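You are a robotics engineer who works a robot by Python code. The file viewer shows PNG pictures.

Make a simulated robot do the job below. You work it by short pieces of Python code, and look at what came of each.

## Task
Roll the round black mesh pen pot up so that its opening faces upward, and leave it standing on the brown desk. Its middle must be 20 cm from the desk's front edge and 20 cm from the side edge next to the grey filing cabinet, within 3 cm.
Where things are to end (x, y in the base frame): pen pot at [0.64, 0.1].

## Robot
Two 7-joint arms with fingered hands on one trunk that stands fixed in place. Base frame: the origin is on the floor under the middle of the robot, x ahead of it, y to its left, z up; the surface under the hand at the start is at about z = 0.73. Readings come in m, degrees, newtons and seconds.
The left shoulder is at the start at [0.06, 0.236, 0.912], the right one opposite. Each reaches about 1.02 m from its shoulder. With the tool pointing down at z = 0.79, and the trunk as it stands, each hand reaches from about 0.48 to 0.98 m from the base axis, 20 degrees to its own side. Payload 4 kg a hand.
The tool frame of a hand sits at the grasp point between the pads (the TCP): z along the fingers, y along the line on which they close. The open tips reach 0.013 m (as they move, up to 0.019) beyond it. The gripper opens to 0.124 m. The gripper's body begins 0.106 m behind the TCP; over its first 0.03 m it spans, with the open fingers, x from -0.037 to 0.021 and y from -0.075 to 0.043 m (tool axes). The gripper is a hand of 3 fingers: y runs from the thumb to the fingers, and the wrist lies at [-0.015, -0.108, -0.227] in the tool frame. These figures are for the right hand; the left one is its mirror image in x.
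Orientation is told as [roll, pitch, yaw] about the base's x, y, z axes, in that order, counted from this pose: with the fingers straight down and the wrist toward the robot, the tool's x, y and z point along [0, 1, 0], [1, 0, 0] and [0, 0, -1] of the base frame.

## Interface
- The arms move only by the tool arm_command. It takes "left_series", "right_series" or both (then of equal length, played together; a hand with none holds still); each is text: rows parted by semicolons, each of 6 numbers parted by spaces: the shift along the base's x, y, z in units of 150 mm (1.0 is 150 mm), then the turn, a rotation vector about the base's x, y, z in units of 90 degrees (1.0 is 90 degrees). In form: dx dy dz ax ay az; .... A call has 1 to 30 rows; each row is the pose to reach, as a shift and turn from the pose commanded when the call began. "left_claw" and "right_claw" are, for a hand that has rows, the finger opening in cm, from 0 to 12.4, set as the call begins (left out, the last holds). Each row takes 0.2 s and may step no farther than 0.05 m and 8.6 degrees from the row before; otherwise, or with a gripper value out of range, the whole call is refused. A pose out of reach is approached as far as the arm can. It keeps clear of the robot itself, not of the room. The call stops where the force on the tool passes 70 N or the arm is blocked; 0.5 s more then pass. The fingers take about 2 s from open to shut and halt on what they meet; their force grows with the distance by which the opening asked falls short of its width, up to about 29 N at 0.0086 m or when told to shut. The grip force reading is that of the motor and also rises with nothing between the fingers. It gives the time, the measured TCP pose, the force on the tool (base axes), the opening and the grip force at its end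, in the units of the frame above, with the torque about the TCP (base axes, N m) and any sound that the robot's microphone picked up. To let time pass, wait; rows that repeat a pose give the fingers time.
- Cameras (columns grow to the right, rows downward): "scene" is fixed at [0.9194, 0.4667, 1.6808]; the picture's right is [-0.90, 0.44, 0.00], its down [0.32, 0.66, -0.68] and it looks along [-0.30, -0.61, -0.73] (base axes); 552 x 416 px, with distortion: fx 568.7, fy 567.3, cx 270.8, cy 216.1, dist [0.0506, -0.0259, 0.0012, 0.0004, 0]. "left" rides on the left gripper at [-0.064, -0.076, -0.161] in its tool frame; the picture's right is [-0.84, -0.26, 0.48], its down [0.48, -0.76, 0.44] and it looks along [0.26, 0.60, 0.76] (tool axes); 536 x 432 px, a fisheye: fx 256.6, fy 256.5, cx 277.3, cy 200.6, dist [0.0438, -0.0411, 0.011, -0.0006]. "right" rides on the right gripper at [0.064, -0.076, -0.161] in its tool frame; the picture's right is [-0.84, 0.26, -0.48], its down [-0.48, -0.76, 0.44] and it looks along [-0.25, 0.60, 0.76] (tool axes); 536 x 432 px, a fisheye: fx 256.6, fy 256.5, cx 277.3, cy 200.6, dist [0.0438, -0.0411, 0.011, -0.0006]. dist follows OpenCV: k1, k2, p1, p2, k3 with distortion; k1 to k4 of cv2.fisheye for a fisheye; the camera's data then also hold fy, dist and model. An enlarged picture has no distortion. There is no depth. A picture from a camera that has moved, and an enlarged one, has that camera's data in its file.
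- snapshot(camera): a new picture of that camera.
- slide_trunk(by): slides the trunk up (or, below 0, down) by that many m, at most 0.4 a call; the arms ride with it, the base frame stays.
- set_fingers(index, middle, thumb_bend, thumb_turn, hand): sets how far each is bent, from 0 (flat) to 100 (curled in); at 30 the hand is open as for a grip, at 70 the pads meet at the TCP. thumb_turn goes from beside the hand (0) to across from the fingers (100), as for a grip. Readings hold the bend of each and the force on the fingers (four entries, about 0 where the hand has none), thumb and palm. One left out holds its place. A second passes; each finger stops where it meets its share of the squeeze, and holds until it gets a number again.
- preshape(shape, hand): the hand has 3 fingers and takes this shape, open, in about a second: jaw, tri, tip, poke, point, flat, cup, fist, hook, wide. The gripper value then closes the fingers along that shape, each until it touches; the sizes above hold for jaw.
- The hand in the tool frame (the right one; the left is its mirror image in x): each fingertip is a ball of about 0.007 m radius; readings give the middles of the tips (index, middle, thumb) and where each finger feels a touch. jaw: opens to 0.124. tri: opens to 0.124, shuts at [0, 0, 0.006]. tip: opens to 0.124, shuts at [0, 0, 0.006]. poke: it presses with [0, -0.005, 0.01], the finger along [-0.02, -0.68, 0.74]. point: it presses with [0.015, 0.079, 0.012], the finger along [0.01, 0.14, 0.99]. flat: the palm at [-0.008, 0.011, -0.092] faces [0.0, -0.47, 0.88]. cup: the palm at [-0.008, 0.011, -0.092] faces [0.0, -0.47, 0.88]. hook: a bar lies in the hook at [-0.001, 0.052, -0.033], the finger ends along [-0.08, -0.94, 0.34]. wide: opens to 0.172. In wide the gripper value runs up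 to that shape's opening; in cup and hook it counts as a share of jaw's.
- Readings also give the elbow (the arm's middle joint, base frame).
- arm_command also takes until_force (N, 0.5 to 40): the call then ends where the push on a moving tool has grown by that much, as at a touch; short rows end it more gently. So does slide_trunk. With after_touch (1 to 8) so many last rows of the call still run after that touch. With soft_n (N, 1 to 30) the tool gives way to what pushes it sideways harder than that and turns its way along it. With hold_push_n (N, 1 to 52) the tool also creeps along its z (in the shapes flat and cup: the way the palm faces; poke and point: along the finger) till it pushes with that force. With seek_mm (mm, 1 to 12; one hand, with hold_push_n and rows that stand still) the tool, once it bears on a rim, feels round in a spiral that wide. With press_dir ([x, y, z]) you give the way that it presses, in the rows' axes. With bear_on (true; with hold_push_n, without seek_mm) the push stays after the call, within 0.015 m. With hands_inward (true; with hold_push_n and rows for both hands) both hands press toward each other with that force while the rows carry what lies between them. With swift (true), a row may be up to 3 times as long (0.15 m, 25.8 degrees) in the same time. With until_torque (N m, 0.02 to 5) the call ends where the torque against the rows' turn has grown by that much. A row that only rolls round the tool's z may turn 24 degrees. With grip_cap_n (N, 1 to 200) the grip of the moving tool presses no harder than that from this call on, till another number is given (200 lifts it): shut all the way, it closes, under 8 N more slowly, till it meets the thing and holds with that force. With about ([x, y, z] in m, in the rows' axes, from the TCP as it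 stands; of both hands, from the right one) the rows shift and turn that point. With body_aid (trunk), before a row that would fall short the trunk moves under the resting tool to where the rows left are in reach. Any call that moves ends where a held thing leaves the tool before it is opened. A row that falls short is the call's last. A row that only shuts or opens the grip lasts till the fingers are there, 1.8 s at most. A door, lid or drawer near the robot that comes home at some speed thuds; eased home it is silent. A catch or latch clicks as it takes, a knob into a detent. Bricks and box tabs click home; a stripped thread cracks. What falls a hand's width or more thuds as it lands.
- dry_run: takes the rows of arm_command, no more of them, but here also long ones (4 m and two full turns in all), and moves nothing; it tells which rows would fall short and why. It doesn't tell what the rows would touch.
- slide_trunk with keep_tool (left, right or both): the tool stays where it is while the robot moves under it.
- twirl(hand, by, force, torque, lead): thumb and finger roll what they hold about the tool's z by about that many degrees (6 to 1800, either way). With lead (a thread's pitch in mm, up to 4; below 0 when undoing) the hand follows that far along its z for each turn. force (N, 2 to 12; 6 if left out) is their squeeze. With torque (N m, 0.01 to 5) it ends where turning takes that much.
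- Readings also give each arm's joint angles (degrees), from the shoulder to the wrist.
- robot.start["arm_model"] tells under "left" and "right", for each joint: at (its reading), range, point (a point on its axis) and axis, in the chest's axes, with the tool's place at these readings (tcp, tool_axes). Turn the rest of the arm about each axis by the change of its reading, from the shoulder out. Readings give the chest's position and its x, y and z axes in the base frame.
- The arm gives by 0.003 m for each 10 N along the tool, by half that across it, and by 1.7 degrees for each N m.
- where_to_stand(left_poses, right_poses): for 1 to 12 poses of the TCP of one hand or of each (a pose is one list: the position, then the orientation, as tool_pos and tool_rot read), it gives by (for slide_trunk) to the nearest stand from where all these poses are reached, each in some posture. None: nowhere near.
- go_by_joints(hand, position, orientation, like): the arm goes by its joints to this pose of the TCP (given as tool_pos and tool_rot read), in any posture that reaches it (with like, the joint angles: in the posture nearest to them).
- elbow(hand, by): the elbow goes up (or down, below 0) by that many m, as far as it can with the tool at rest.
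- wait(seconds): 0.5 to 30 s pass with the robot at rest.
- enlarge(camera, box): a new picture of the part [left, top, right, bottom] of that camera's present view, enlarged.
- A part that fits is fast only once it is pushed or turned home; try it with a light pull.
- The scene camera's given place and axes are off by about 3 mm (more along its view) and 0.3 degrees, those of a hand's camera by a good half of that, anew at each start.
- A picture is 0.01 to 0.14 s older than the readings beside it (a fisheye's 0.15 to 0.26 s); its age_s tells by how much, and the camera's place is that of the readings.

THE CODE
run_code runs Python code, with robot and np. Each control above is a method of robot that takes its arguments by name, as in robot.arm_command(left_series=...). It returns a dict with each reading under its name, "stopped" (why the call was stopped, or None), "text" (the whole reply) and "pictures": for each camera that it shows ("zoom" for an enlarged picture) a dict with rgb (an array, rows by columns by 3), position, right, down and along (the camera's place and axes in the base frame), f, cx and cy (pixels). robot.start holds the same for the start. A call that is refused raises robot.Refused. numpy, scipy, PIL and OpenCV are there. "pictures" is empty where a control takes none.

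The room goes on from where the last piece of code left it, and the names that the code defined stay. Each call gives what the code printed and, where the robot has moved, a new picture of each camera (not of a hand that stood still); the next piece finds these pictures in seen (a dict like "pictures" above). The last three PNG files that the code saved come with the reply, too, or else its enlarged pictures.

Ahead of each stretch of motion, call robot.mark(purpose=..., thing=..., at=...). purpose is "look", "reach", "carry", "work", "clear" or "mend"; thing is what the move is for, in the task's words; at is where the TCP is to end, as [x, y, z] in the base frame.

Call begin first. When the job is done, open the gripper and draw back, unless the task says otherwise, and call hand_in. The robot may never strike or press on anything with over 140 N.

Request:
begin()

```text
The code runs in /workdir/runs/start0.
t: 0.0
left_tool_pos: [0.6243, 0.2791, 1.0893]
left_tool_rot: [0.0, 0.1, 0.0]
left_force: [-0.6, -0.1, 0.4]
left_ft_torque: [0.02, 0.02, 0.01]
left_gripper_width: 0.1237
left_gripper_force: 0.2
left_shape: jaw
left_bend: [30.0, 30.0, 30.0, 98.0]
left_finger forces: [0.1, 0.1, 0.0, 0.0, 0.0, 0.0]
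left_fingertips: [[-0.0074, 0.0695, 0.0043], [0.0098, 0.0691, 0.0052], [0.0006, -0.0691, 0.0011]]
left_joint angles: [-6.7, 7.3, 4.3, 87.0, -29.0, 53.6, 14.8]
left_elbow: [0.1492, 0.3578, 1.2834]
right_tool_pos: [0.66, -0.2533, 1.1806]
right_tool_rot: [0.1, 0.1, 0.0]
right_force: [-0.9, -0.4, 0.8]
right_ft_torque: [0.02, -0.01, -0.02]
right_gripper_width: 0.1235
right_gripper_force: 0.1
right_shape: jaw
right_bend: [30.0, 30.0, 30.0, 98.0]
right_finger forces: [0.0, 0.0, 0.0, 0.0, 0.1, 0.0]
right_fingertips: [[0.008, 0.0686, 0.0053], [-0.0093, 0.0687, 0.0047], [-0.0012, -0.0687, 0.0023]]
right_joint angles: [-13.5, 16.6, 3.3, 62.7, -28.5, 69.4, 12.2]
right_elbow: [0.2061, -0.3278, 1.2733]
trunk travel left (down, up): [-0.275, 0.315]
chest position: [0.0007, -0.0001, 0.9122]
chest axes: [[1.0, 0.0004, -0.0018], [-0.0004, 1.0, -0.0001], [0.0018, 0.0001, 1.0]]
at 0 s; pictures: scene, right, left
```

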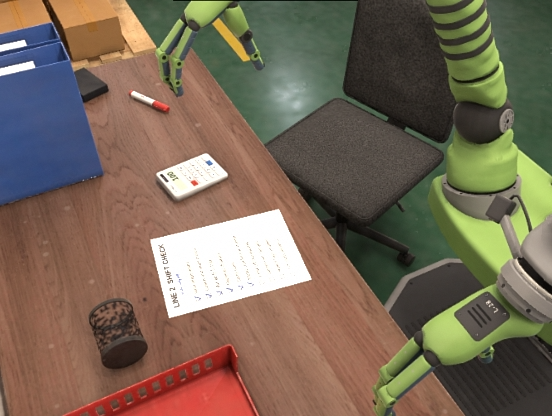

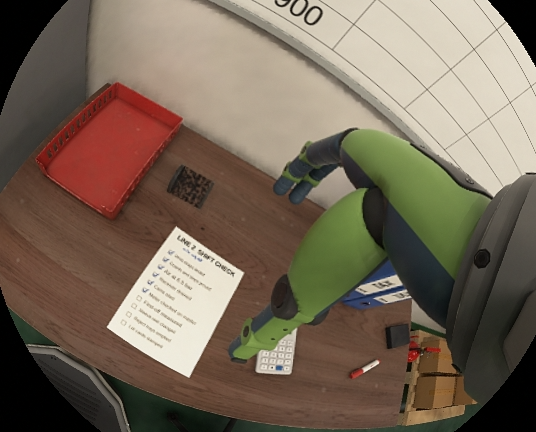

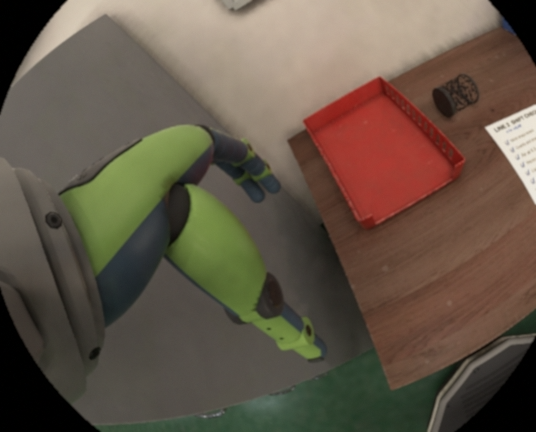

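```python
import numpy as np, cv2
from PIL import Image
S=robot.start
print(S.keys())
for k,p in S['pictures'].items():
    print(k,{a:(b if a!='rgb' else b.shape) for a,b in p.items()})
print(S['arm_model'])
z1=robot.enlarge(camera='scene',box=[70,285,170,385])
z2=robot.enlarge(camera='right',box=[150,145,235,230])
z3=robot.enlarge(camera='left',box=[415,55,495,135])
for z in (z1,z2,z3):
    print({a:(b if a!='rgb' else b.shape) for a,b in z['pictures']['zoom'].items()})
```

```text
dict_keys(['stopped', 'text', 't', 'left_tool_pos', 'left_tool_rot', 'left_force', 'left_ft_torque', 'left_gripper_width', 'left_gripper_force', 'left_shape', 'left_bend', 'left_finger forces', 'left_fingertips', 'left_joint angles', 'left_elbow', 'right_tool_pos', 'right_tool_rot', 'right_force', 'right_ft_torque', 'right_gripper_width', 'right_gripper_force', 'right_shape', 'right_bend', 'right_finger forces', 'right_fingertips', 'right_joint angles', 'right_elbow', 'trunk travel left (down, up)', 'chest position', 'chest axes', 'pictures', 'arm_model'])
scene {'position': array([0.9194, 0.4667, 1.6808]), 'right': array([-0.898 ,  0.4401,  0.    ]), 'down': array([ 0.3231,  0.6593, -0.679 ]), 'along': array([-0.2988, -0.6097, -0.7342]), 'f': 568.7, 'cx': 270.8, 'cy': 216.1, 'fy': 567.3, 'dist': array([ 0.0506, -0.0259,  0.0012,  0.0004,  0.    ]), 'model': 'radial', 'age_s': 0.044, 'rgb': (416, 552, 3)}
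right {'position': array([ 0.584 , -0.19  ,  1.3415]), 'right': array([ 0.2583, -0.8372,  0.4821]), 'down': array([-0.7602, -0.4841, -0.4333]), 'along': array([ 0.5961, -0.2545, -0.7615]), 'f': 256.6, 'cx': 277.3, 'cy': 200.6, 'fy': 256.5, 'dist': array([ 0.0438, -0.0411,  0.011 , -0.0006]), 'model': 'fisheye', 'age_s': 0.24, 'rgb': (432, 536, 3)}
left {'position': array([0.5487, 0.2151, 1.2509]), 'right': array([-0.2561, -0.8372, -0.4832]), 'down': array([-0.7616,  0.4826, -0.4326]), 'along': array([ 0.5954,  0.2572, -0.7611]), 'f': 256.6, 'cx': 277.3, 'cy': 200.6, 'fy': 256.5, 'dist': array([ 0.0438, -0.0411,  0.011 , -0.0006]), 'model': 'fisheye', 'age_s': 0.194, 'rgb': (432, 536, 3)}
{'left': {'at': [-6.75, 7.25, 4.29, 87.05, -29.03, 53.61, 14.77], 'range': [[-129.0, 129.0], [-84.0, 118.0], [-147.0, 147.0], [2.0, 147.0], [-164.0, 164.0], [-115.0, 115.0], [-172.0, 172.0]], 'point': [[0.0587, 0.1765, -0.1612], [0.0584, 0.2355, 0.0004], [0.0731, 0.2744, 0.1122], [0.1458, 0.3564, 0.371], [0.265, 0.3453, 0.4075], [0.5122, 0.2936, 0.4068], [0.5545, 0.2936, 0.351]], 'axis': [[-0.0017, 0.3428, 0.9394], [0.1181, 0.9329, -0.3402], [-0.1237, -0.3261, -0.9372], [0.1914, 0.9189, -0.345], [-0.9788, 0.205, 0.0029], [0.203, 0.967, 0.1539], [-0.6038, -0.0001, 0.7972]], 'slides': [False, False, False, False, False, False, False], 'tcp': [0.6204, 0.2785, 0.1804], 'tool_axes': [[-0.0003, 1.0, -0.0001], [1.0, 0.0003, 0.0025], [0.0025, -0.0001, -1.0]]}, 'right': {'at': [-13.51, 16.58, 3.32, 62.7, -28.55, 69.44, 12.21], 'range': [[-129.0, 129.0], [-84.0, 118.0], [-147.0, 147.0], [2.0, 147.0], [-164.0, 164.0], [-115.0, 115.0], [-172.0, 172.0]], 'point': [[0.0587, -0.1766, -0.1613], [0.0584, -0.2357, 0.0004], [0.0913, -0.2674, 0.1105], [0.2041, -0.3273, 0.3609], [0.3091, -0.3195, 0.4286], [0.5468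, -0.2694, 0.4975], [0.5891, -0.2693, 0.4417]], 'axis': [[0.0017, 0.343, -0.9394], [-0.2343, 0.9133, 0.3331], [0.2758, -0.2661, 0.9237], [-0.2879, 0.8939, 0.3435], [0.9414, 0.1985, 0.2726], [-0.169, 0.9773, -0.1277], [0.6038, 0.0003, -0.7971]], 'slides': [False, False, False, False, False, False, False], 'tcp': [0.655, -0.2542, 0.271], 'tool_axes': [[-0.0005, 1.0, 0.0], [1.0, 0.0005, 0.0025], [0.0025, 0.0, -1.0]]}}
{'position': array([0.9194, 0.4667, 1.6808]), 'right': array([-0.898 ,  0.4401,  0.    ]), 'down': array([ 0.3231,  0.6593, -0.679 ]), 'along': array([-0.2988, -0.6097, -0.7342]), 'f': 2380.1, 'cx': 903.1, 'cy': -287.0, 'age_s': 0.044, 'rgb': (417, 552, 3)}
{'position': array([ 0.584 , -0.19  ,  1.3415]), 'right': array([ 0.2583, -0.8372,  0.4821]), 'down': array([-0.7602, -0.4841, -0.4333]), 'along': array([ 0.5961, -0.2545, -0.7615]), 'f': 1416.9, 'cx': 771.5, 'cy': 348.4, 'age_s': 0.24, 'rgb': (536, 536, 3)}
{'position': array([0.5487, 0.2151, 1.2509]), 'right': array([-0.2561, -0.8372, -0.4832]), 'down': array([-0.7616,  0.4826, -0.4326]), 'along': array([ 0.5954,  0.2572, -0.7611]), 'f': 750.1, 'cx': -452.0, 'cy': 705.9, 'age_s': 0.194, 'rgb': (536, 536, 3)}
at 0 s; pictures: 002_zoom.png, 003_zoom.png, 004_zoom.png
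```

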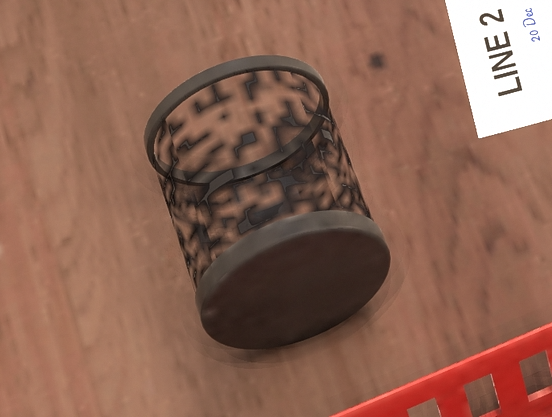

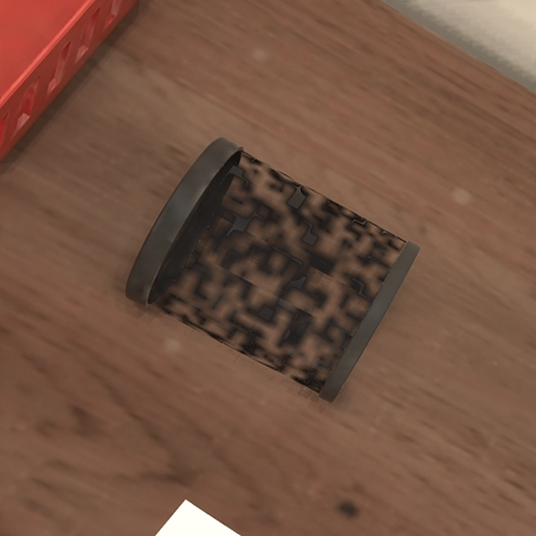

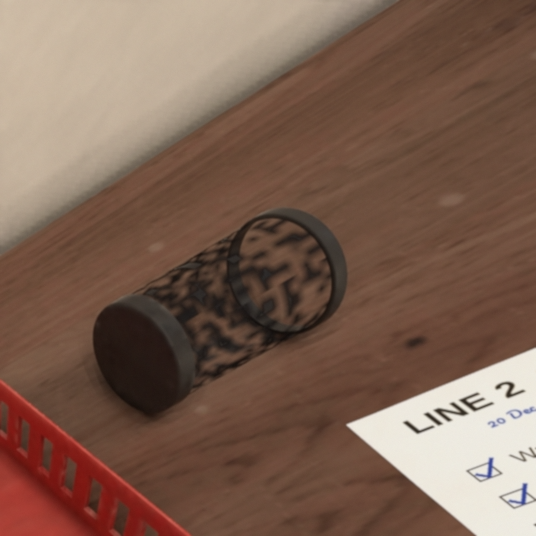

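```python
from scipy.optimize import least_squares
from scipy.spatial.transform import Rotation as Rot
def camR(c): return np.array([c['right'],c['down'],c['along']],float)
def ray(c,uv):
    uv=np.array(uv,float).reshape(-1,1,2)
    K=np.array([[c['f'],0,c['cx']],[0,c.get('fy',c['f']),c['cy']],[0,0,1.]])
    m=c.get('model')
    if m=='fisheye': n=cv2.fisheye.undistortPoints(uv,K,np.array(c['dist'],float))
    elif m=='radial': n=cv2.undistortPoints(uv,K,np.array(c['dist'],float))
    else: n=cv2.undistortPoints(uv,K,np.zeros(5))
    n=n.reshape(-1,2); d=np.c_[n,np.ones(len(n))]@camR(c)
    return d/np.linalg.norm(d,axis=1,keepdims=True)
def proj(c,P):
    P=np.array(P,float).reshape(-1,3); X=(P-np.array(c['position']))@camR(c).T
    K=np.array([[c['f'],0,c['cx']],[0,c.get('fy',c['f']),c['cy']],[0,0,1.]])
    m=c.get('model')
    if m=='fisheye':
        r=np.hypot(X[:,0],X[:,1]); th=np.arctan2(r,X[:,2]); k=c['dist']
        td=th*(1+k[0]*th**2+k[1]*th**4+k[2]*th**6+k[3]*th**8)
        return np.c_[K[0,0]*td*X[:,0]/r+K[0,2],K[1,1]*td*X[:,1]/r+K[1,2]]
    d=np.array(c['dist'],float) if m=='radial' else np.zeros(5)
    return cv2.projectPoints(X.reshape(-1,1,3),np.zeros(3),np.zeros(3),K,d)[0].reshape(-1,2)
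def onz(c,uv,z):
    d=ray(c,uv); p=np.array(c['position']); return p+d*((z-p[2])/d[:,2])[:,None]
def tri(obs):
    A=np.zeros((3,3)); b=np.zeros(3)
    for c,uv in obs:
        d=ray(c,uv)[0]; M=np.eye(3)-np.outer(d,d); A+=M; b+=M@np.array(c['position'])
    P=np.linalg.solve(A,b)
    return P,[float(np.linalg.norm(np.cross(ray(c,uv)[0],P-c['position']))) for c,uv in obs]
np.set_printoptions(precision=4,suppress=True)
Z1,Z2,Z3=[z['pictures']['zoom'] for z in (z1,z2,z3)]
P0=S['pictures']
print('paper corner',tri([(Z1,(478,138)),(Z2,(186,500)),(Z3,(347,424))]))
print('knot',tri([(Z1,(377,60)),(Z2,(347,510)),(Z3,(416,342))]))
for n,a,b in [('p1',(151,238),(244,272)),('p2',(279,209),(190,377)),('p3',(311,280),(107,327)),('p4',(168,318),(177,227))]:
    print(n,tri([(P0['scene'],a),(P0['right'],b)]))
for k in P0: Image.fromarray(P0[k]['rgb']).resize((P0[k]['rgb'].shape[1]*2,P0[k]['rgb'].shape[0]*2),Image.LANCZOS).save(f'big_{k}.png')
```

```text
paper corner (array([ 0.8308, -0.1653,  0.733 ]), [0.0008589196537337197, 0.0007931101600189648, 0.0013665070647939806])
knot (array([ 0.8595, -0.227 ,  0.7333]), [0.000934371529144456, 0.0006516656956106106, 0.0014751115819944735])
p1 (array([ 0.7995, -0.3663,  0.7454]), [0.00033817353657146574, 0.0003381735365715702])
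p2 (array([ 0.5104, -0.3317,  0.7351]), [0.0028842092276110723, 0.0028842092276111057])
p3 (array([ 0.5386, -0.125 ,  0.7306]), [0.0011905190644397137, 0.001190519064439927])
p4 (array([ 0.8315, -0.1675,  0.7305]), [3.0341599127786712e-05, 3.034159912797464e-05])
at 0 s; pictures: big_scene.png, big_right.png, big_left.png
```

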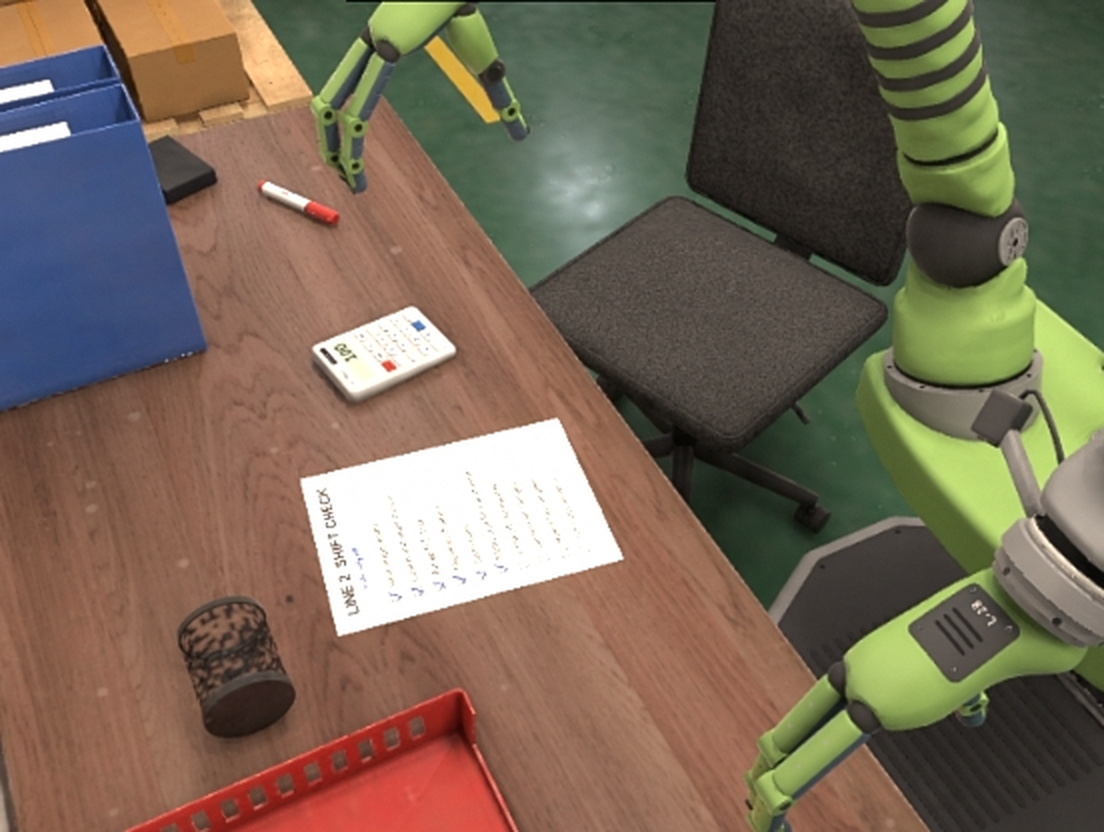

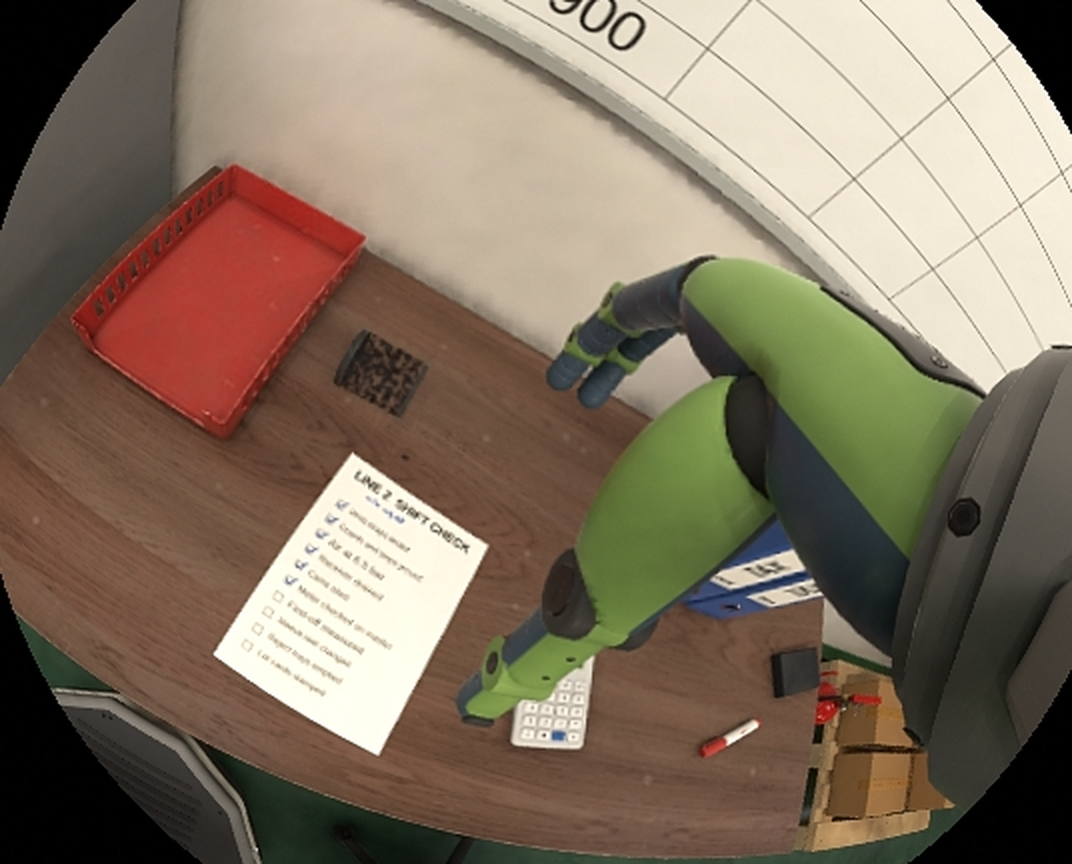

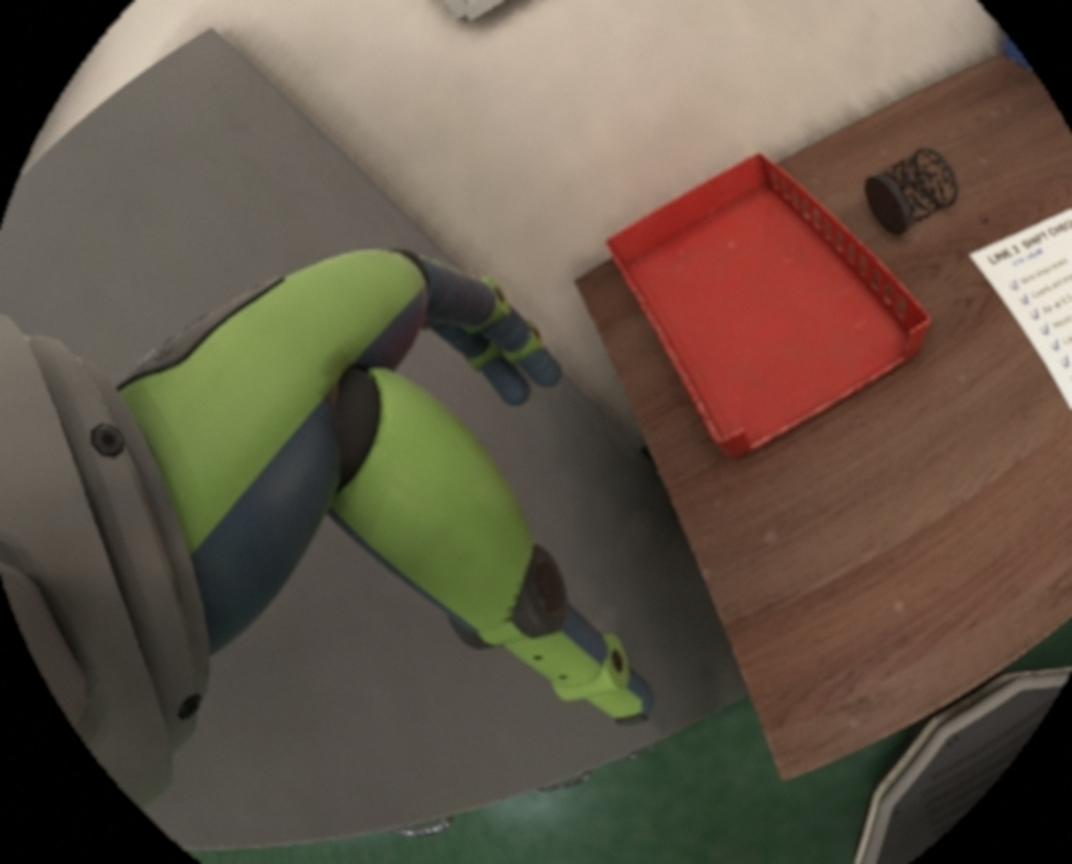

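```python
zt=0.732
L,Rr,Sc=P0['left'],P0['right'],P0['scene']
print('desk left edge',onz(L,np.array([(783,779),(700,565),(575,280)])/2,zt))
print('desk front edge',onz(L,np.array([(900,728),(1060,625)])/2,zt),onz(Sc,np.array([(385,98),(530,290),(770,612),(915,830)])/2,zt))
print('desk back',onz(L,np.array([(800,152),(1000,55)])/2,zt),onz(Rr,np.array([(370,252),(540,355)])/2,zt))
for n,o in [('tray FR top',[(Sc,(232,345)),(L,(930/2,320/2)),(Rr,(228/2,428/2))]),('tray BR top',[(L,(760/2,154/2)),(Rr,(366/2,237/2))]),('tray BL top',[(L,(607/2,243/2)),(Rr,(232/2,165/2))]),('tray FL top',[(L,(722/2,447/2)),(Rr,(73/2,320/2))])]:
    print(n,tri(o))
print('binder',onz(Sc,np.array([(206,350),(0,410)])/2,zt))
print('cab',onz(L,np.array([(745,697),(600,400),(210,30),(200,850)])/2,0.7))
# ring fit
def ring(c,a,r,n=720):
    a=a/np.linalg.norm(a); u=np.cross(a,[0,0,1.]); u/=np.linalg.norm(u); v=np.cross(u,a); t=np.linspace(0,2*np.pi,n)
    return c+r*(np.outer(np.cos(t),u)+np.outer(np.sin(t),v))
bot=[(Z1,[(200,310),(215,340),(250,349),(300,338),(350,312),(380,282),(390,255),(375,235),(340,229),(290,238),(240,265)]),
     (Z3,[(93,340),(97,318),(115,305),(140,309),(165,330),(178,360),(177,390),(155,413),(125,401),(101,372)]),
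     (Z2,[(222,138),(190,166),(160,213),(136,263),(126,292)])]
top=[(Z1,[(145,140),(155,108),(190,78),(235,59),(280,55),(315,68)]),
     (Z3,[(290,208),(320,221),(341,247),(347,275),(340,303)]),
     (Z2,[(421,247),(400,287),(378,325),(355,364),(332,401)])]
def model(p):
    c=p[:3]; a=np.array([np.cos(p[3])*np.cos(p[6]),np.sin(p[3])*np.cos(p[6]),np.sin(p[6])]); return c,a,p[4],p[5],p[7]
def res(p):
    c,a,r,h,r2=model(p); out=[]
    for cc,rr,obs in((c-a*h/2,r,bot),(c+a*h/2,r2,top)):
        for cam,pts in obs:
            q=proj(cam,ring(cc,a,rr,2000))
            for u in pts: out.append(np.min(np.linalg.norm(q-u,axis=1))/cam['f']*800)
    return np.array(out+[p[6]*100,(r-r2)*1000])
f=least_squares(res,[0.94,-0.16,0.775,-np.pi/2,0.04,0.1,0,0.04],diff_step=1e-3,x_scale=[.01,.01,.01,.1,.01,.01,.1,.01])
print(f.x,np.degrees(f.x[3]),np.sqrt(np.mean(f.fun**2)))
c,a,r,h,r2=model(f.x)
ims=[]
for cam in (Z1,Z2,Z3):
    im=cam['rgb'].copy()
    for cc,rr in ((c-a*h/2,r),(c+a*h/2,r2)):
        cv2.polylines(im,[proj(cam,ring(cc,a,rr)).astype(np.int32)],True,(0,255,0),1)
    ims.append(cv2.copyMakeBorder(im,0,536-im.shape[0],0,0,0))
Image.fromarray(np.hstack(ims)).save('fit.png')
```

```text
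desk left edge [[0.4443 0.2982 0.732 ]
 [0.6777 0.2986 0.732 ]
 [1.1377 0.2974 0.732 ]]
desk front edge [[0.4435 0.1824 0.732 ]
 [0.4426 0.0017 0.732 ]] [[ 0.4397 -1.0649  0.732 ]
 [ 0.4369 -0.5518  0.732 ]
 [ 0.4374 -0.0043  0.732 ]
 [ 0.4513  0.2333  0.732 ]]
desk back [[ 1.1333 -0.1056  0.732 ]
 [ 1.1304 -0.6119  0.732 ]] [[ 1.1342 -0.0265  0.732 ]
 [ 1.1283 -0.3448  0.732 ]]
tray FR top (array([ 0.7589, -0.0279,  0.7892]), [0.005219878925531447, 0.004056293409977946, 0.003787168447458461])
tray BR top (array([ 1.0994, -0.0238,  0.7939]), [6.619488768924763e-05, 6.619488768888743e-05])
tray BL top (array([1.0941, 0.2252, 0.7957]), [0.001290029785552616, 0.0012900297855527234])
tray FL top (array([0.7607, 0.2245, 0.7873]), [0.0010532760648053238, 0.0010532760648051624])
binder [[ 0.8388 -0.6228  0.732 ]
 [ 1.0753 -0.6261  0.732 ]]
cab [[ 0.5352  0.3107  0.7   ]
 [ 0.9429  0.3399  0.7   ]
 [-4.3187 -1.4565  0.7   ]
 [ 0.3698  1.5479  0.7   ]]
[ 0.9292 -0.1491  0.7722 -1.561   0.0396  0.097  -0.0161  0.0396] -89.43710234590175 1.01564599582037
at 0 s; pictures: fit.png
```

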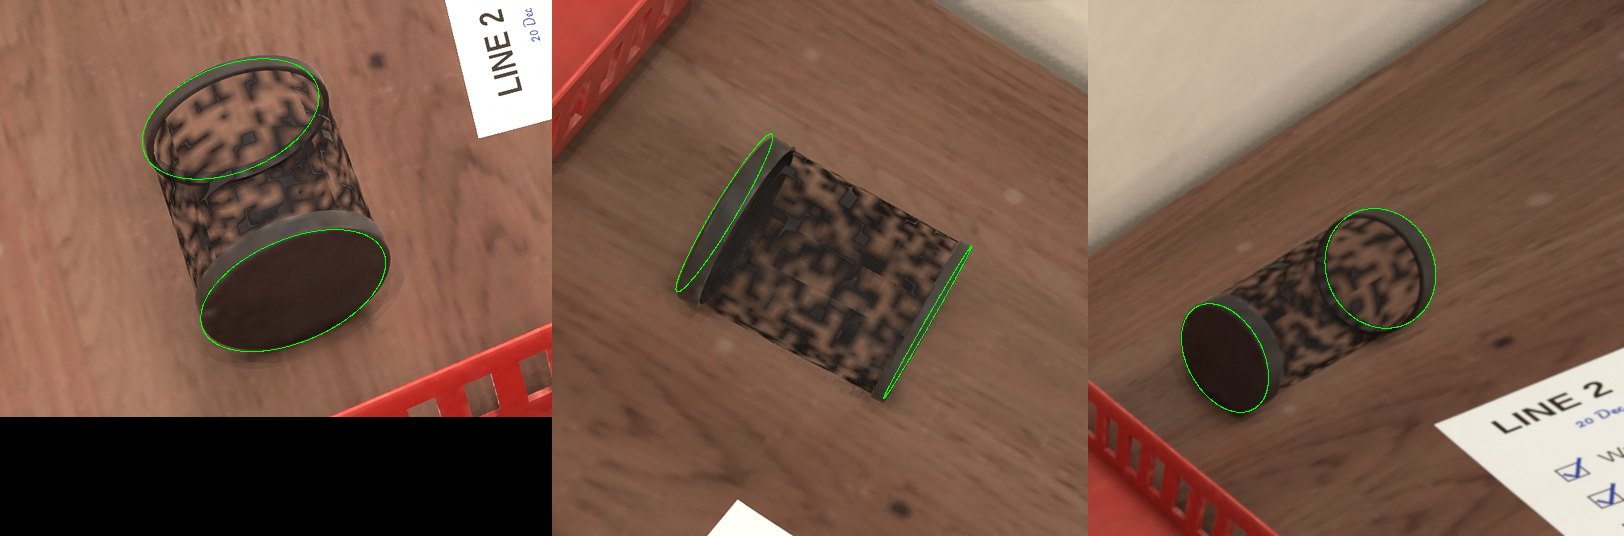

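```python
print('cab floor corner',onz(L,np.array([(645,452)])/2,0.0))
for yy in (0.35,0.4,0.45,0.5):
    d=ray(L,np.array([(210,30),(745,697),(200,850),(600,400)])/2); p=np.array(L['position'])
    print(yy,p+d*((yy-p[1])/d[:,1])[:,None])
R0=np.array([[0,1,0],[1,0,0],[0,0,-1.]]).T
def Rrpy(r): return Rot.from_euler('xyz',r,degrees=True).as_matrix()@R0
def rpy(R): return Rot.from_matrix(R@R0.T).as_euler('xyz',degrees=True)
def rx(a): return Rot.from_euler('x',a,degrees=True).as_matrix()
def ry(a): return Rot.from_euler('y',a,degrees=True).as_matrix()
def rz(a): return Rot.from_euler('z',a,degrees=True).as_matrix()
def rows(p0,Ra,poses):
    return '; '.join(' '.join(f'{v:.5f}' for v in np.r_[(p-p0)/0.15,Rot.from_matrix(R@Ra.T).as_rotvec(degrees=True)/90]) for p,R in poses)
p0=np.array(S['right_tool_pos']); Rs=Rrpy(S['right_tool_rot'])
C=np.array([0.929,-0.149,0.772])
for th in (45,55):
  for ph in (10,20):
    Rg=ry(-ph)@rx(th)@R0
    pg=C-0.006*Rg[:,2]
    w=pg+Rg@[-0.015,-0.108,-0.227]
    print(th,ph,'z',Rg[:,2],'wrist',w,np.linalg.norm(w-[0.06,-0.236,0.912]))
    for yaw in (0,30):
        Re=rz(yaw)@rx(th-90)@R0; pe=np.array([0.64,0.1,0.781])-0.006*Re[:,2]
        mid=((pg+pe)/2+[0,0,0.12],Rot.from_matrix([Rg,Re]).mean().as_matrix())
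        r=robot.dry_run(right_series=rows(p0,Rs,[(pg-0.08*Rg[:,2],Rg),(pg,Rg),(pg+[-0.02,0,0.08],Rg),mid,(pe+[0,0,0.08],Re),(pe,Re)]))
        print('  yaw',yaw,r['text'])
```

```text
cab floor corner [[1.2136 0.4347 0.    ]]
0.35 [[0.9415 0.35   1.2954]
 [0.5296 0.35   0.4734]
 [0.5306 0.35   1.1951]
 [0.9749 0.35   0.6552]]
0.4 [[1.0871 0.4    1.3118]
 [0.5226 0.4    0.1852]
 [0.5239 0.4    1.1745]
 [1.1329 0.4    0.4344]]
0.45 [[ 1.2327  0.45    1.3283]
 [ 0.5155  0.45   -0.103 ]
 [ 0.5172  0.45    1.1538]
 [ 1.2908  0.45    0.2137]]
0.5 [[ 1.3783  0.5     1.3448]
 [ 0.5084  0.5    -0.3911]
 [ 0.5105  0.5     1.1331]
 [ 1.4488  0.5    -0.0071]]
45 10 z [ 0.1228  0.7071 -0.6964] wrist [ 0.7959 -0.3244  0.9051] 0.7411918017971924
  yaw 0 every row is in reach
right fingertips at the last pose, as now bent (base frame): [[0.707, 0.106, 0.777], [0.707, 0.094, 0.789], [0.569, 0.102, 0.784]]
  yaw 30 every row is in reach
right fingertips at the last pose, as now bent (base frame): [[0.695, 0.139, 0.777], [0.701, 0.129, 0.789], [0.577, 0.067, 0.784]]
45 20 z [ 0.2418  0.7071 -0.6645] wrist [ 0.7748 -0.3244  0.8799] 0.7209463361170566
  yaw 0 every row is in reach
right fingertips at the last pose, as now bent (base frame): [[0.707, 0.106, 0.777], [0.707, 0.094, 0.789], [0.569, 0.102, 0.784]]
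  yaw 30 every row is in reach
right fingertips at the last pose, as now bent (base frame): [[0.695, 0.139, 0.777], [0.701, 0.129, 0.789], [0.577, 0.067, 0.784]]
55 10 z [ 0.0996  0.8192 -0.5649] wrist [ 0.8016 -0.3485  0.8728] 0.7510731623651927
  yaw 0 every row is in reach
right fingertips at the last pose, as now bent (base frame): [[0.707, 0.106, 0.778], [0.707, 0.092, 0.788], [0.569, 0.101, 0.785]]
  yaw 30 every row is in reach
right fingertips at the last pose, as now bent (base frame): [[0.694, 0.14, 0.778], [0.701, 0.128, 0.788], [0.577, 0.067, 0.785]]
55 20 z [ 0.1962  0.8192 -0.539 ] wrist [ 0.786  -0.3485  0.8491] 0.7373542430862097
  yaw 0 every row is in reach
right fingertips at the last pose, as now bent (base frame): [[0.707, 0.106, 0.778], [0.707, 0.092, 0.788], [0.569, 0.101, 0.785]]
  yaw 30 every row is in reach
right fingertips at the last pose, as now bent (base frame): [[0.694, 0.14, 0.778], [0.701, 0.128, 0.788], [0.577, 0.067, 0.785]]
at 0 s; pictures: scene
```

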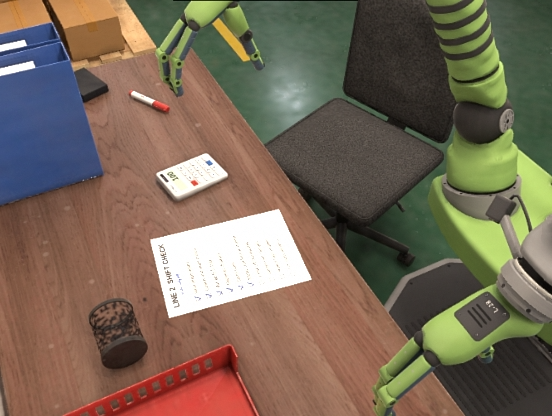

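```python
AM=S['arm_model']; chest=np.array(S['chest position']); CA=np.array(S['chest axes']).T
def fk(hand,q):
    m=AM[hand]; R=np.eye(3); t=np.zeros(3); pts=[]
    for i in range(7):
        p=np.array(m['point'][i]); ax=np.array(m['axis'][i]); ax=ax/np.linalg.norm(ax)
        pts.append(R@p+t)
        Ri=Rot.from_rotvec(ax*np.radians(q[i]-m['at'][i])).as_matrix()
        t=t+R@(p-Ri@p); R=R@Ri
    return chest+CA@(R@m['tcp']+t), CA@R@np.array(m['tool_axes']).T, chest+np.array(pts)@CA.T
def ik(hand,p,R,q0):
    lo,hi=np.array(AM[hand]['range']).T
    def f(q):
        pp,RR,_=fk(hand,q); return np.r_[(pp-p)*1000,Rot.from_matrix(RR@R.T).as_rotvec(degrees=True)*3,(q-q0)*0.02]
    s=least_squares(f,np.clip(q0,lo+1e-3,hi-1e-3),bounds=(lo,hi)); return s.x,np.linalg.norm(s.fun[:6])
from scipy.spatial.transform import Slerp
def slerp(Ra,Rb,s): return Rot.from_rotvec(Rot.from_matrix(Rb@Ra.T).as_rotvec()*s).as_matrix()@Ra
def seg(pa,Ra,pb,Rb,n): return [(pa+(pb-pa)*s,slerp(Ra,Rb,s)) for s in np.linspace(0,1,n+1)[1:]]
for th,ph,yaw in ((50,15,0),(50,15,25),(55,15,15),(60,15,15)):
    Rg=ry(-ph)@rx(th)@R0; pg=C-0.006*Rg[:,2]
    Re=rz(yaw)@rx(th-90)@R0; pe=np.array([0.64,0.1,0.781])-0.006*Re[:,2]
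    way=[(p0,Rs),(pg-0.09*Rg[:,2],Rg),(pg,Rg),((pg+pe)/2+[0,0,0.12],slerp(Rg,Re,.5)),(pe+[0,0,0.06],Re),(pe,Re),(pe-0.13*Re[:,2],Re)]
    q=np.array(S['right_joint angles']); print(th,ph,yaw)
    for A,B in zip(way[:-1],way[1:]):
        for p,R in seg(*A,*B,5): q,e=ik('right',p,R,q)
        _,_,pts=fk('right',q); print('  ',np.round(q),round(e,2),'elb',pts[3],'wr',pts[5],'cam',p+R@[0.064,-0.076,-0.161])
```

```text
50 15 0
   [ 27.  66.  40.  48.  14.  33. -29.] 0.01 elb [ 0.4054 -0.4194  0.9899] wr [ 0.7743 -0.4059  0.9333] cam [ 0.8001 -0.3047  0.9593]
   [ 23.  73.  41.  46.  14.  27. -32.] 0.0 elb [ 0.4271 -0.3854  0.9547] wr [ 0.7893 -0.337   0.8775] cam [ 0.8151 -0.2358  0.9034]
   [-42.  46. -35.  78.  -2.  23.  16.] 0.01 elb [ 0.3014 -0.1454  1.2171] wr [ 0.65   -0.0655  1.1095] cam [0.6844 0.0207 1.0549]
   [-73.  75. -56.  69. -16.  58.  34.] 0.0 elb [0.2069 0.0759 1.1141] wr [0.5324 0.238  1.0291] cam [0.564  0.2564 0.9278]
   [-72.  79. -55.  71. -15.  54.  38.] 0.0 elb [0.2105 0.0901 1.0872] wr [0.5324 0.238  0.9691] cam [0.564  0.2564 0.8678]
   [-66.  81. -53.  41. -13.  77.  31.] 0.01 elb [0.2464 0.0815 1.0672] wr [0.5324 0.3216 1.0686] cam [0.564  0.3399 0.9674]
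50 15 25
   [ 27.  66.  40.  48.  14.  33. -29.] 0.01 elb [ 0.4054 -0.4194  0.9899] wr [ 0.7743 -0.4059  0.9333] cam [ 0.8001 -0.3047  0.9593]
   [ 23.  73.  41.  46.  14.  27. -32.] 0.0 elb [ 0.4271 -0.3854  0.9547] wr [ 0.7893 -0.337   0.8775] cam [ 0.8151 -0.2358  0.9034]
   [-32.  40. -22.  83.  -1.  15.  -1.] 0.01 elb [ 0.3073 -0.1995  1.2235] wr [ 0.6429 -0.0953  1.0972] cam [ 0.6627 -0.0033  1.0449]
   [-81.  68. -58.  89. -14.  29.  18.] 0.0 elb [0.1537 0.0641 1.1591] wr [0.4841 0.1796 1.0291] cam [0.505  0.2096 0.9278]
   [-80.  74. -58.  91. -13.  24.  22.] 0.0 elb [0.1585 0.0867 1.1265] wr [0.4841 0.1796 0.9691] cam [0.505  0.2096 0.8678]
   [-84.  69. -57.  78. -13.  41.  19.] 0.0 elb [0.1339 0.0737 1.1539] wr [0.4488 0.2553 1.0686] cam [0.4697 0.2853 0.9674]
55 15 15
   [ 27.  69.  41.  43.  18.  38. -32.] 0.01 elb [ 0.4111 -0.4168  0.9668] wr [ 0.7803 -0.422   0.911 ] cam [ 0.8039 -0.3228  0.9454]
   [ 23.  75.  42.  43.  18.  31. -35.] 0.0 elb [ 0.4296 -0.3832  0.9369] wr [ 0.7936 -0.3483  0.8611] cam [ 0.8172 -0.2491  0.8955]
   [-32.  41. -22.  82.   3.  17.   1.] 0.01 elb [ 0.3106 -0.2015  1.2211] wr [ 0.6492 -0.1021  1.0988] cam [ 0.6727 -0.0076  1.0529]
   [-77.  68. -57.  83. -13.  38.  25.] 0.0 elb [0.1744 0.059  1.1563] wr [0.5047 0.1891 1.0404] cam [0.5282 0.2235 0.9411]
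   [-77.  73. -56.  85. -12.  33.  28.] 0.0 elb [0.1796 0.0788 1.1273] wr [0.5047 0.1891 0.9804] cam [0.5282 0.2235 0.8811]
   [-78.  70. -55.  69. -11.  51.  24.] 0.0 elb [0.1714 0.068  1.1465] wr [0.4854 0.2611 1.0869] cam [0.5089 0.2955 0.9876]
60 15 15
   [ 27.  73.  42.  36.  22.  43. -33.] 0.02 elb [ 0.4182 -0.4083  0.9421] wr [ 0.7866 -0.436   0.8874] cam [ 0.808  -0.3396  0.93  ]
   [ 23.  78.  43.  38.  22.  36. -37.] 0.0 elb [ 0.4329 -0.3767  0.9189] wr [ 0.7983 -0.3581  0.8439] cam [ 0.8196 -0.2616  0.8865]
   [-25.  39. -15.  82.   6.  16.  -3.] 0.01 elb [ 0.3179 -0.2281  1.2168] wr [ 0.6538 -0.1211  1.0935] cam [ 0.6751 -0.0227  1.0554]
   [-76.  65. -56.  84. -10.  36.  24.] 0.0 elb [0.1793 0.0449 1.1702] wr [0.5093 0.1719 1.0502] cam [0.5306 0.2145 0.9536]
   [-76.  70. -55.  87.  -9.  30.  27.] 0.0 elb [0.1855 0.0654 1.1426] wr [0.5093 0.1719 0.9902] cam [0.5306 0.2145 0.8936]
   [-77.  66. -54.  72.  -9.  48.  23.] 0.0 elb [0.1732 0.0515 1.1656] wr [0.4925 0.2347 1.1028] cam [0.5138 0.2773 1.0062]
at 0 s; pictures: none, as the robot has not moved
```

```python
th,ph,yaw=55,15,30
Rg=ry(-ph)@rx(th)@R0; pg=C-0.006*Rg[:,2]
def bez(P,s):
    P=[np.array(p,float) for p in P]
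    while len(P)>1: P=[a+(b-a)*s for a,b in zip(P[:-1],P[1:])]
    return P[0]
def ease(n,k=0.75):
    t=np.linspace(0,1,n+1)[1:]; return k*(3*t**2-2*t**3)+(1-k)*t
def check(p0,Ra,poses):
    P=[p0]+[p for p,_ in poses]; RR=[Ra]+[R for _,R in poses]
    return max(np.linalg.norm(b-a) for a,b in zip(P[:-1],P[1:])),max(np.degrees(Rot.from_matrix(b@a.T).magnitude()) for a,b in zip(RR[:-1],RR[1:]))
pre=pg-0.075*Rg[:,2]
ctl=[p0,p0+[0.12,-0.02,-0.12],pre-0.09*Rg[:,2],pre]
poses=[(bez(ctl,s),slerp(Rs,Rg,s)) for s in ease(16)]
print(check(p0,Rs,poses))
txt=rows(p0,Rs,poses)
d=robot.dry_run(right_series=txt); print(d['text'])
if 'every row is in reach' in d['text']:
    robot.mark(purpose='reach',thing='round black mesh pen pot',at=pre.tolist())
    r=robot.arm_command(right_series=txt); print(r['text'])
    cmd=(pre,Rg); print(pre,rpy(Rg))
```

```text
(np.float64(0.04499494624372083), np.float64(4.85897466425174))
every row is in reach
right fingertips at the last pose, as now bent (base frame): [[0.981, -0.208, 0.839], [0.984, -0.217, 0.825], [0.849, -0.214, 0.798]]
t: 4.4
left_tool_pos: [0.6238, 0.2787, 1.0886]
left_tool_rot: [0.0, 0.1, 0.0]
left_force: [0.1, 1.2, 0.7]
left_ft_torque: [-0.01, 0.01, 0.01]
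left_gripper_width: 0.1237
left_gripper_force: 0.0
left_shape: jaw
left_bend: [30.0, 30.0, 30.0, 98.0]
left_finger forces: [0.0, 0.0, 0.1, 0.1, 0.0, 0.0]
left_fingertips: [[-0.0074, 0.0695, 0.0043], [0.0098, 0.0691, 0.0052], [0.0006, -0.0691, 0.0011]]
left_joint angles: [-6.8, 7.1, 4.3, 87.1, -29.0, 53.7, 14.8]
left_elbow: [0.1474, 0.3587, 1.2819]
right_tool_pos: [0.9144, -0.2152, 0.8178]
right_tool_rot: [54.9, -14.8, -0.4]
right_force: [0.7, -0.2, -0.9]
right_ft_torque: [0.0, 0.04, 0.03]
right_gripper_width: 0.1236
right_gripper_force: 0.1
right_shape: jaw
right_bend: [30.0, 30.0, 30.0, 98.0]
right_finger forces: [0.0, 0.0, 0.1, 0.0, 0.0, 0.0]
right_fingertips: [[0.008, 0.0686, 0.0053], [-0.0093, 0.0687, 0.0047], [-0.0012, -0.0687, 0.0023]]
right_joint angles: [27.0, 68.1, 39.5, 46.2, 21.9, 34.9, -34.4]
right_elbow: [0.4123, -0.4217, 0.9728]
right joints allow a turn about the tool's z of: [70.0, -20.0]
trunk travel left (down, up): [-0.275, 0.315]
chest position: [0.002, -0.0006, 0.9115]
chest axes: [[1.0, 0.0, -0.0024], [0.0, 1.0, 0.0002], [0.0024, -0.0002, 1.0]]
[ 0.917  -0.2154  0.8169] [ 55. -15.  -0.]
at 4 s; pictures: scene, right
```

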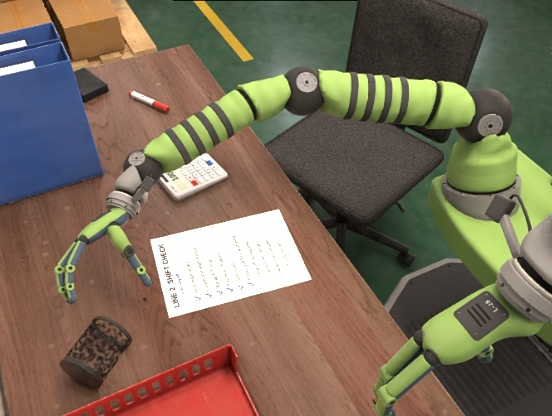

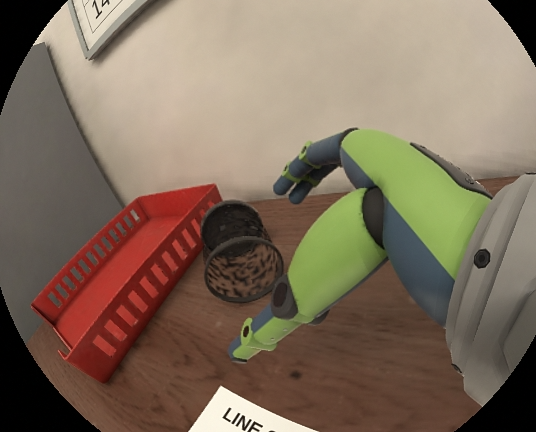

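```python
A0=seen
z1=robot.enlarge(camera='scene',box=[45,300,145,400])
z2=robot.enlarge(camera='right',box=[185,190,305,310])
z3=robot.enlarge(camera='left',box=[410,45,490,125])
Z1,Z2,Z3=[z['pictures']['zoom'] for z in (z1,z2,z3)]
print(z3['text'])
```

```text
2.92 times; it has an f, cx and cy of its own
at 4 s; pictures: 017_zoom.png, 018_zoom.png, 019_zoom.png
```

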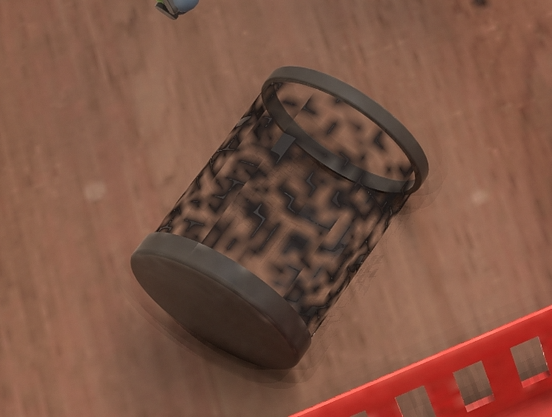

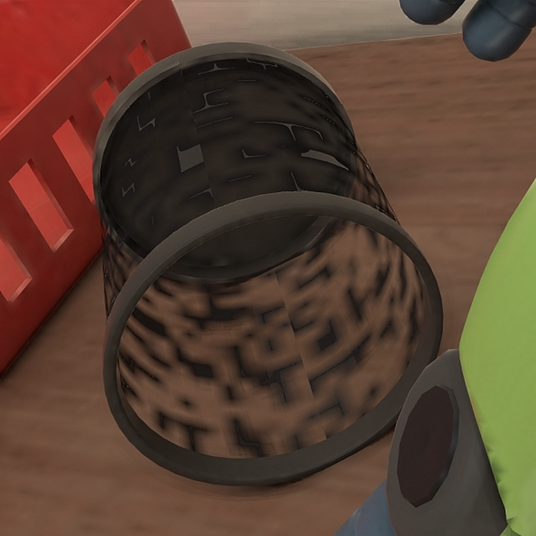

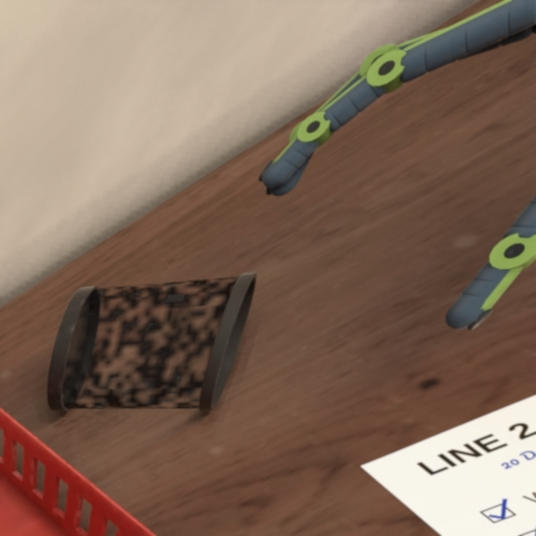

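```python
bot=[(Z1,[(131,265),(142,293),(175,325),(225,354),(270,368),(292,367),(283,335),(250,298),(205,268),(160,251)]),
     (Z3,[(80,288),(63,316),(51,360),(49,397)]),
     (Z2,[(97,140),(125,86),(175,52),(235,41),(295,56)])]
top=[(Z1,[(285,66),(325,72),(375,101),(412,137),(428,172)]),
     (Z3,[(256,276),(250,315),(235,362),(213,406)]),
     (Z2,[(105,385),(122,435),(165,470),(235,486),(310,472),(375,440),(441,340),(438,290)])]
f=least_squares(res,[0.955,-0.115,0.772,np.radians(-140),0.04,0.097,0,0.04],diff_step=1e-3,x_scale=[.01,.01,.01,.1,.01,.01,.1,.01])
print(f.x,np.degrees(f.x[3]),np.sqrt(np.mean(f.fun**2)))
c,a,r,h,r2=model(f.x)
def show(cams,c,a,r,h,name='fit.png'):
    ims=[]
    for cam in cams:
        im=cam['rgb'].copy()
        for cc in (c-a*h/2,c+a*h/2):
            cv2.polylines(im,[proj(cam,ring(cc,a,r)).astype(np.int32)],True,(0,255,0),1)
        ims.append(cv2.copyMakeBorder(im,0,560-im.shape[0],0,0,0))
    Image.fromarray(np.hstack(ims)).save(name)
show((Z1,Z2,Z3),c,a,r,h)
s2=robot.snapshot(camera='scene')
print(np.abs(s2['pictures']['scene']['rgb'][300:400,45:145].astype(int)-A0['scene']['rgb'][300:400,45:145]).mean())
```

```text
[ 0.9727 -0.1307  0.7735 -2.4462  0.0401  0.0965  0.0043  0.04  ] -140.1591185308934 1.1068517410005878
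0.9464
at 4 s; pictures: fit.png
```

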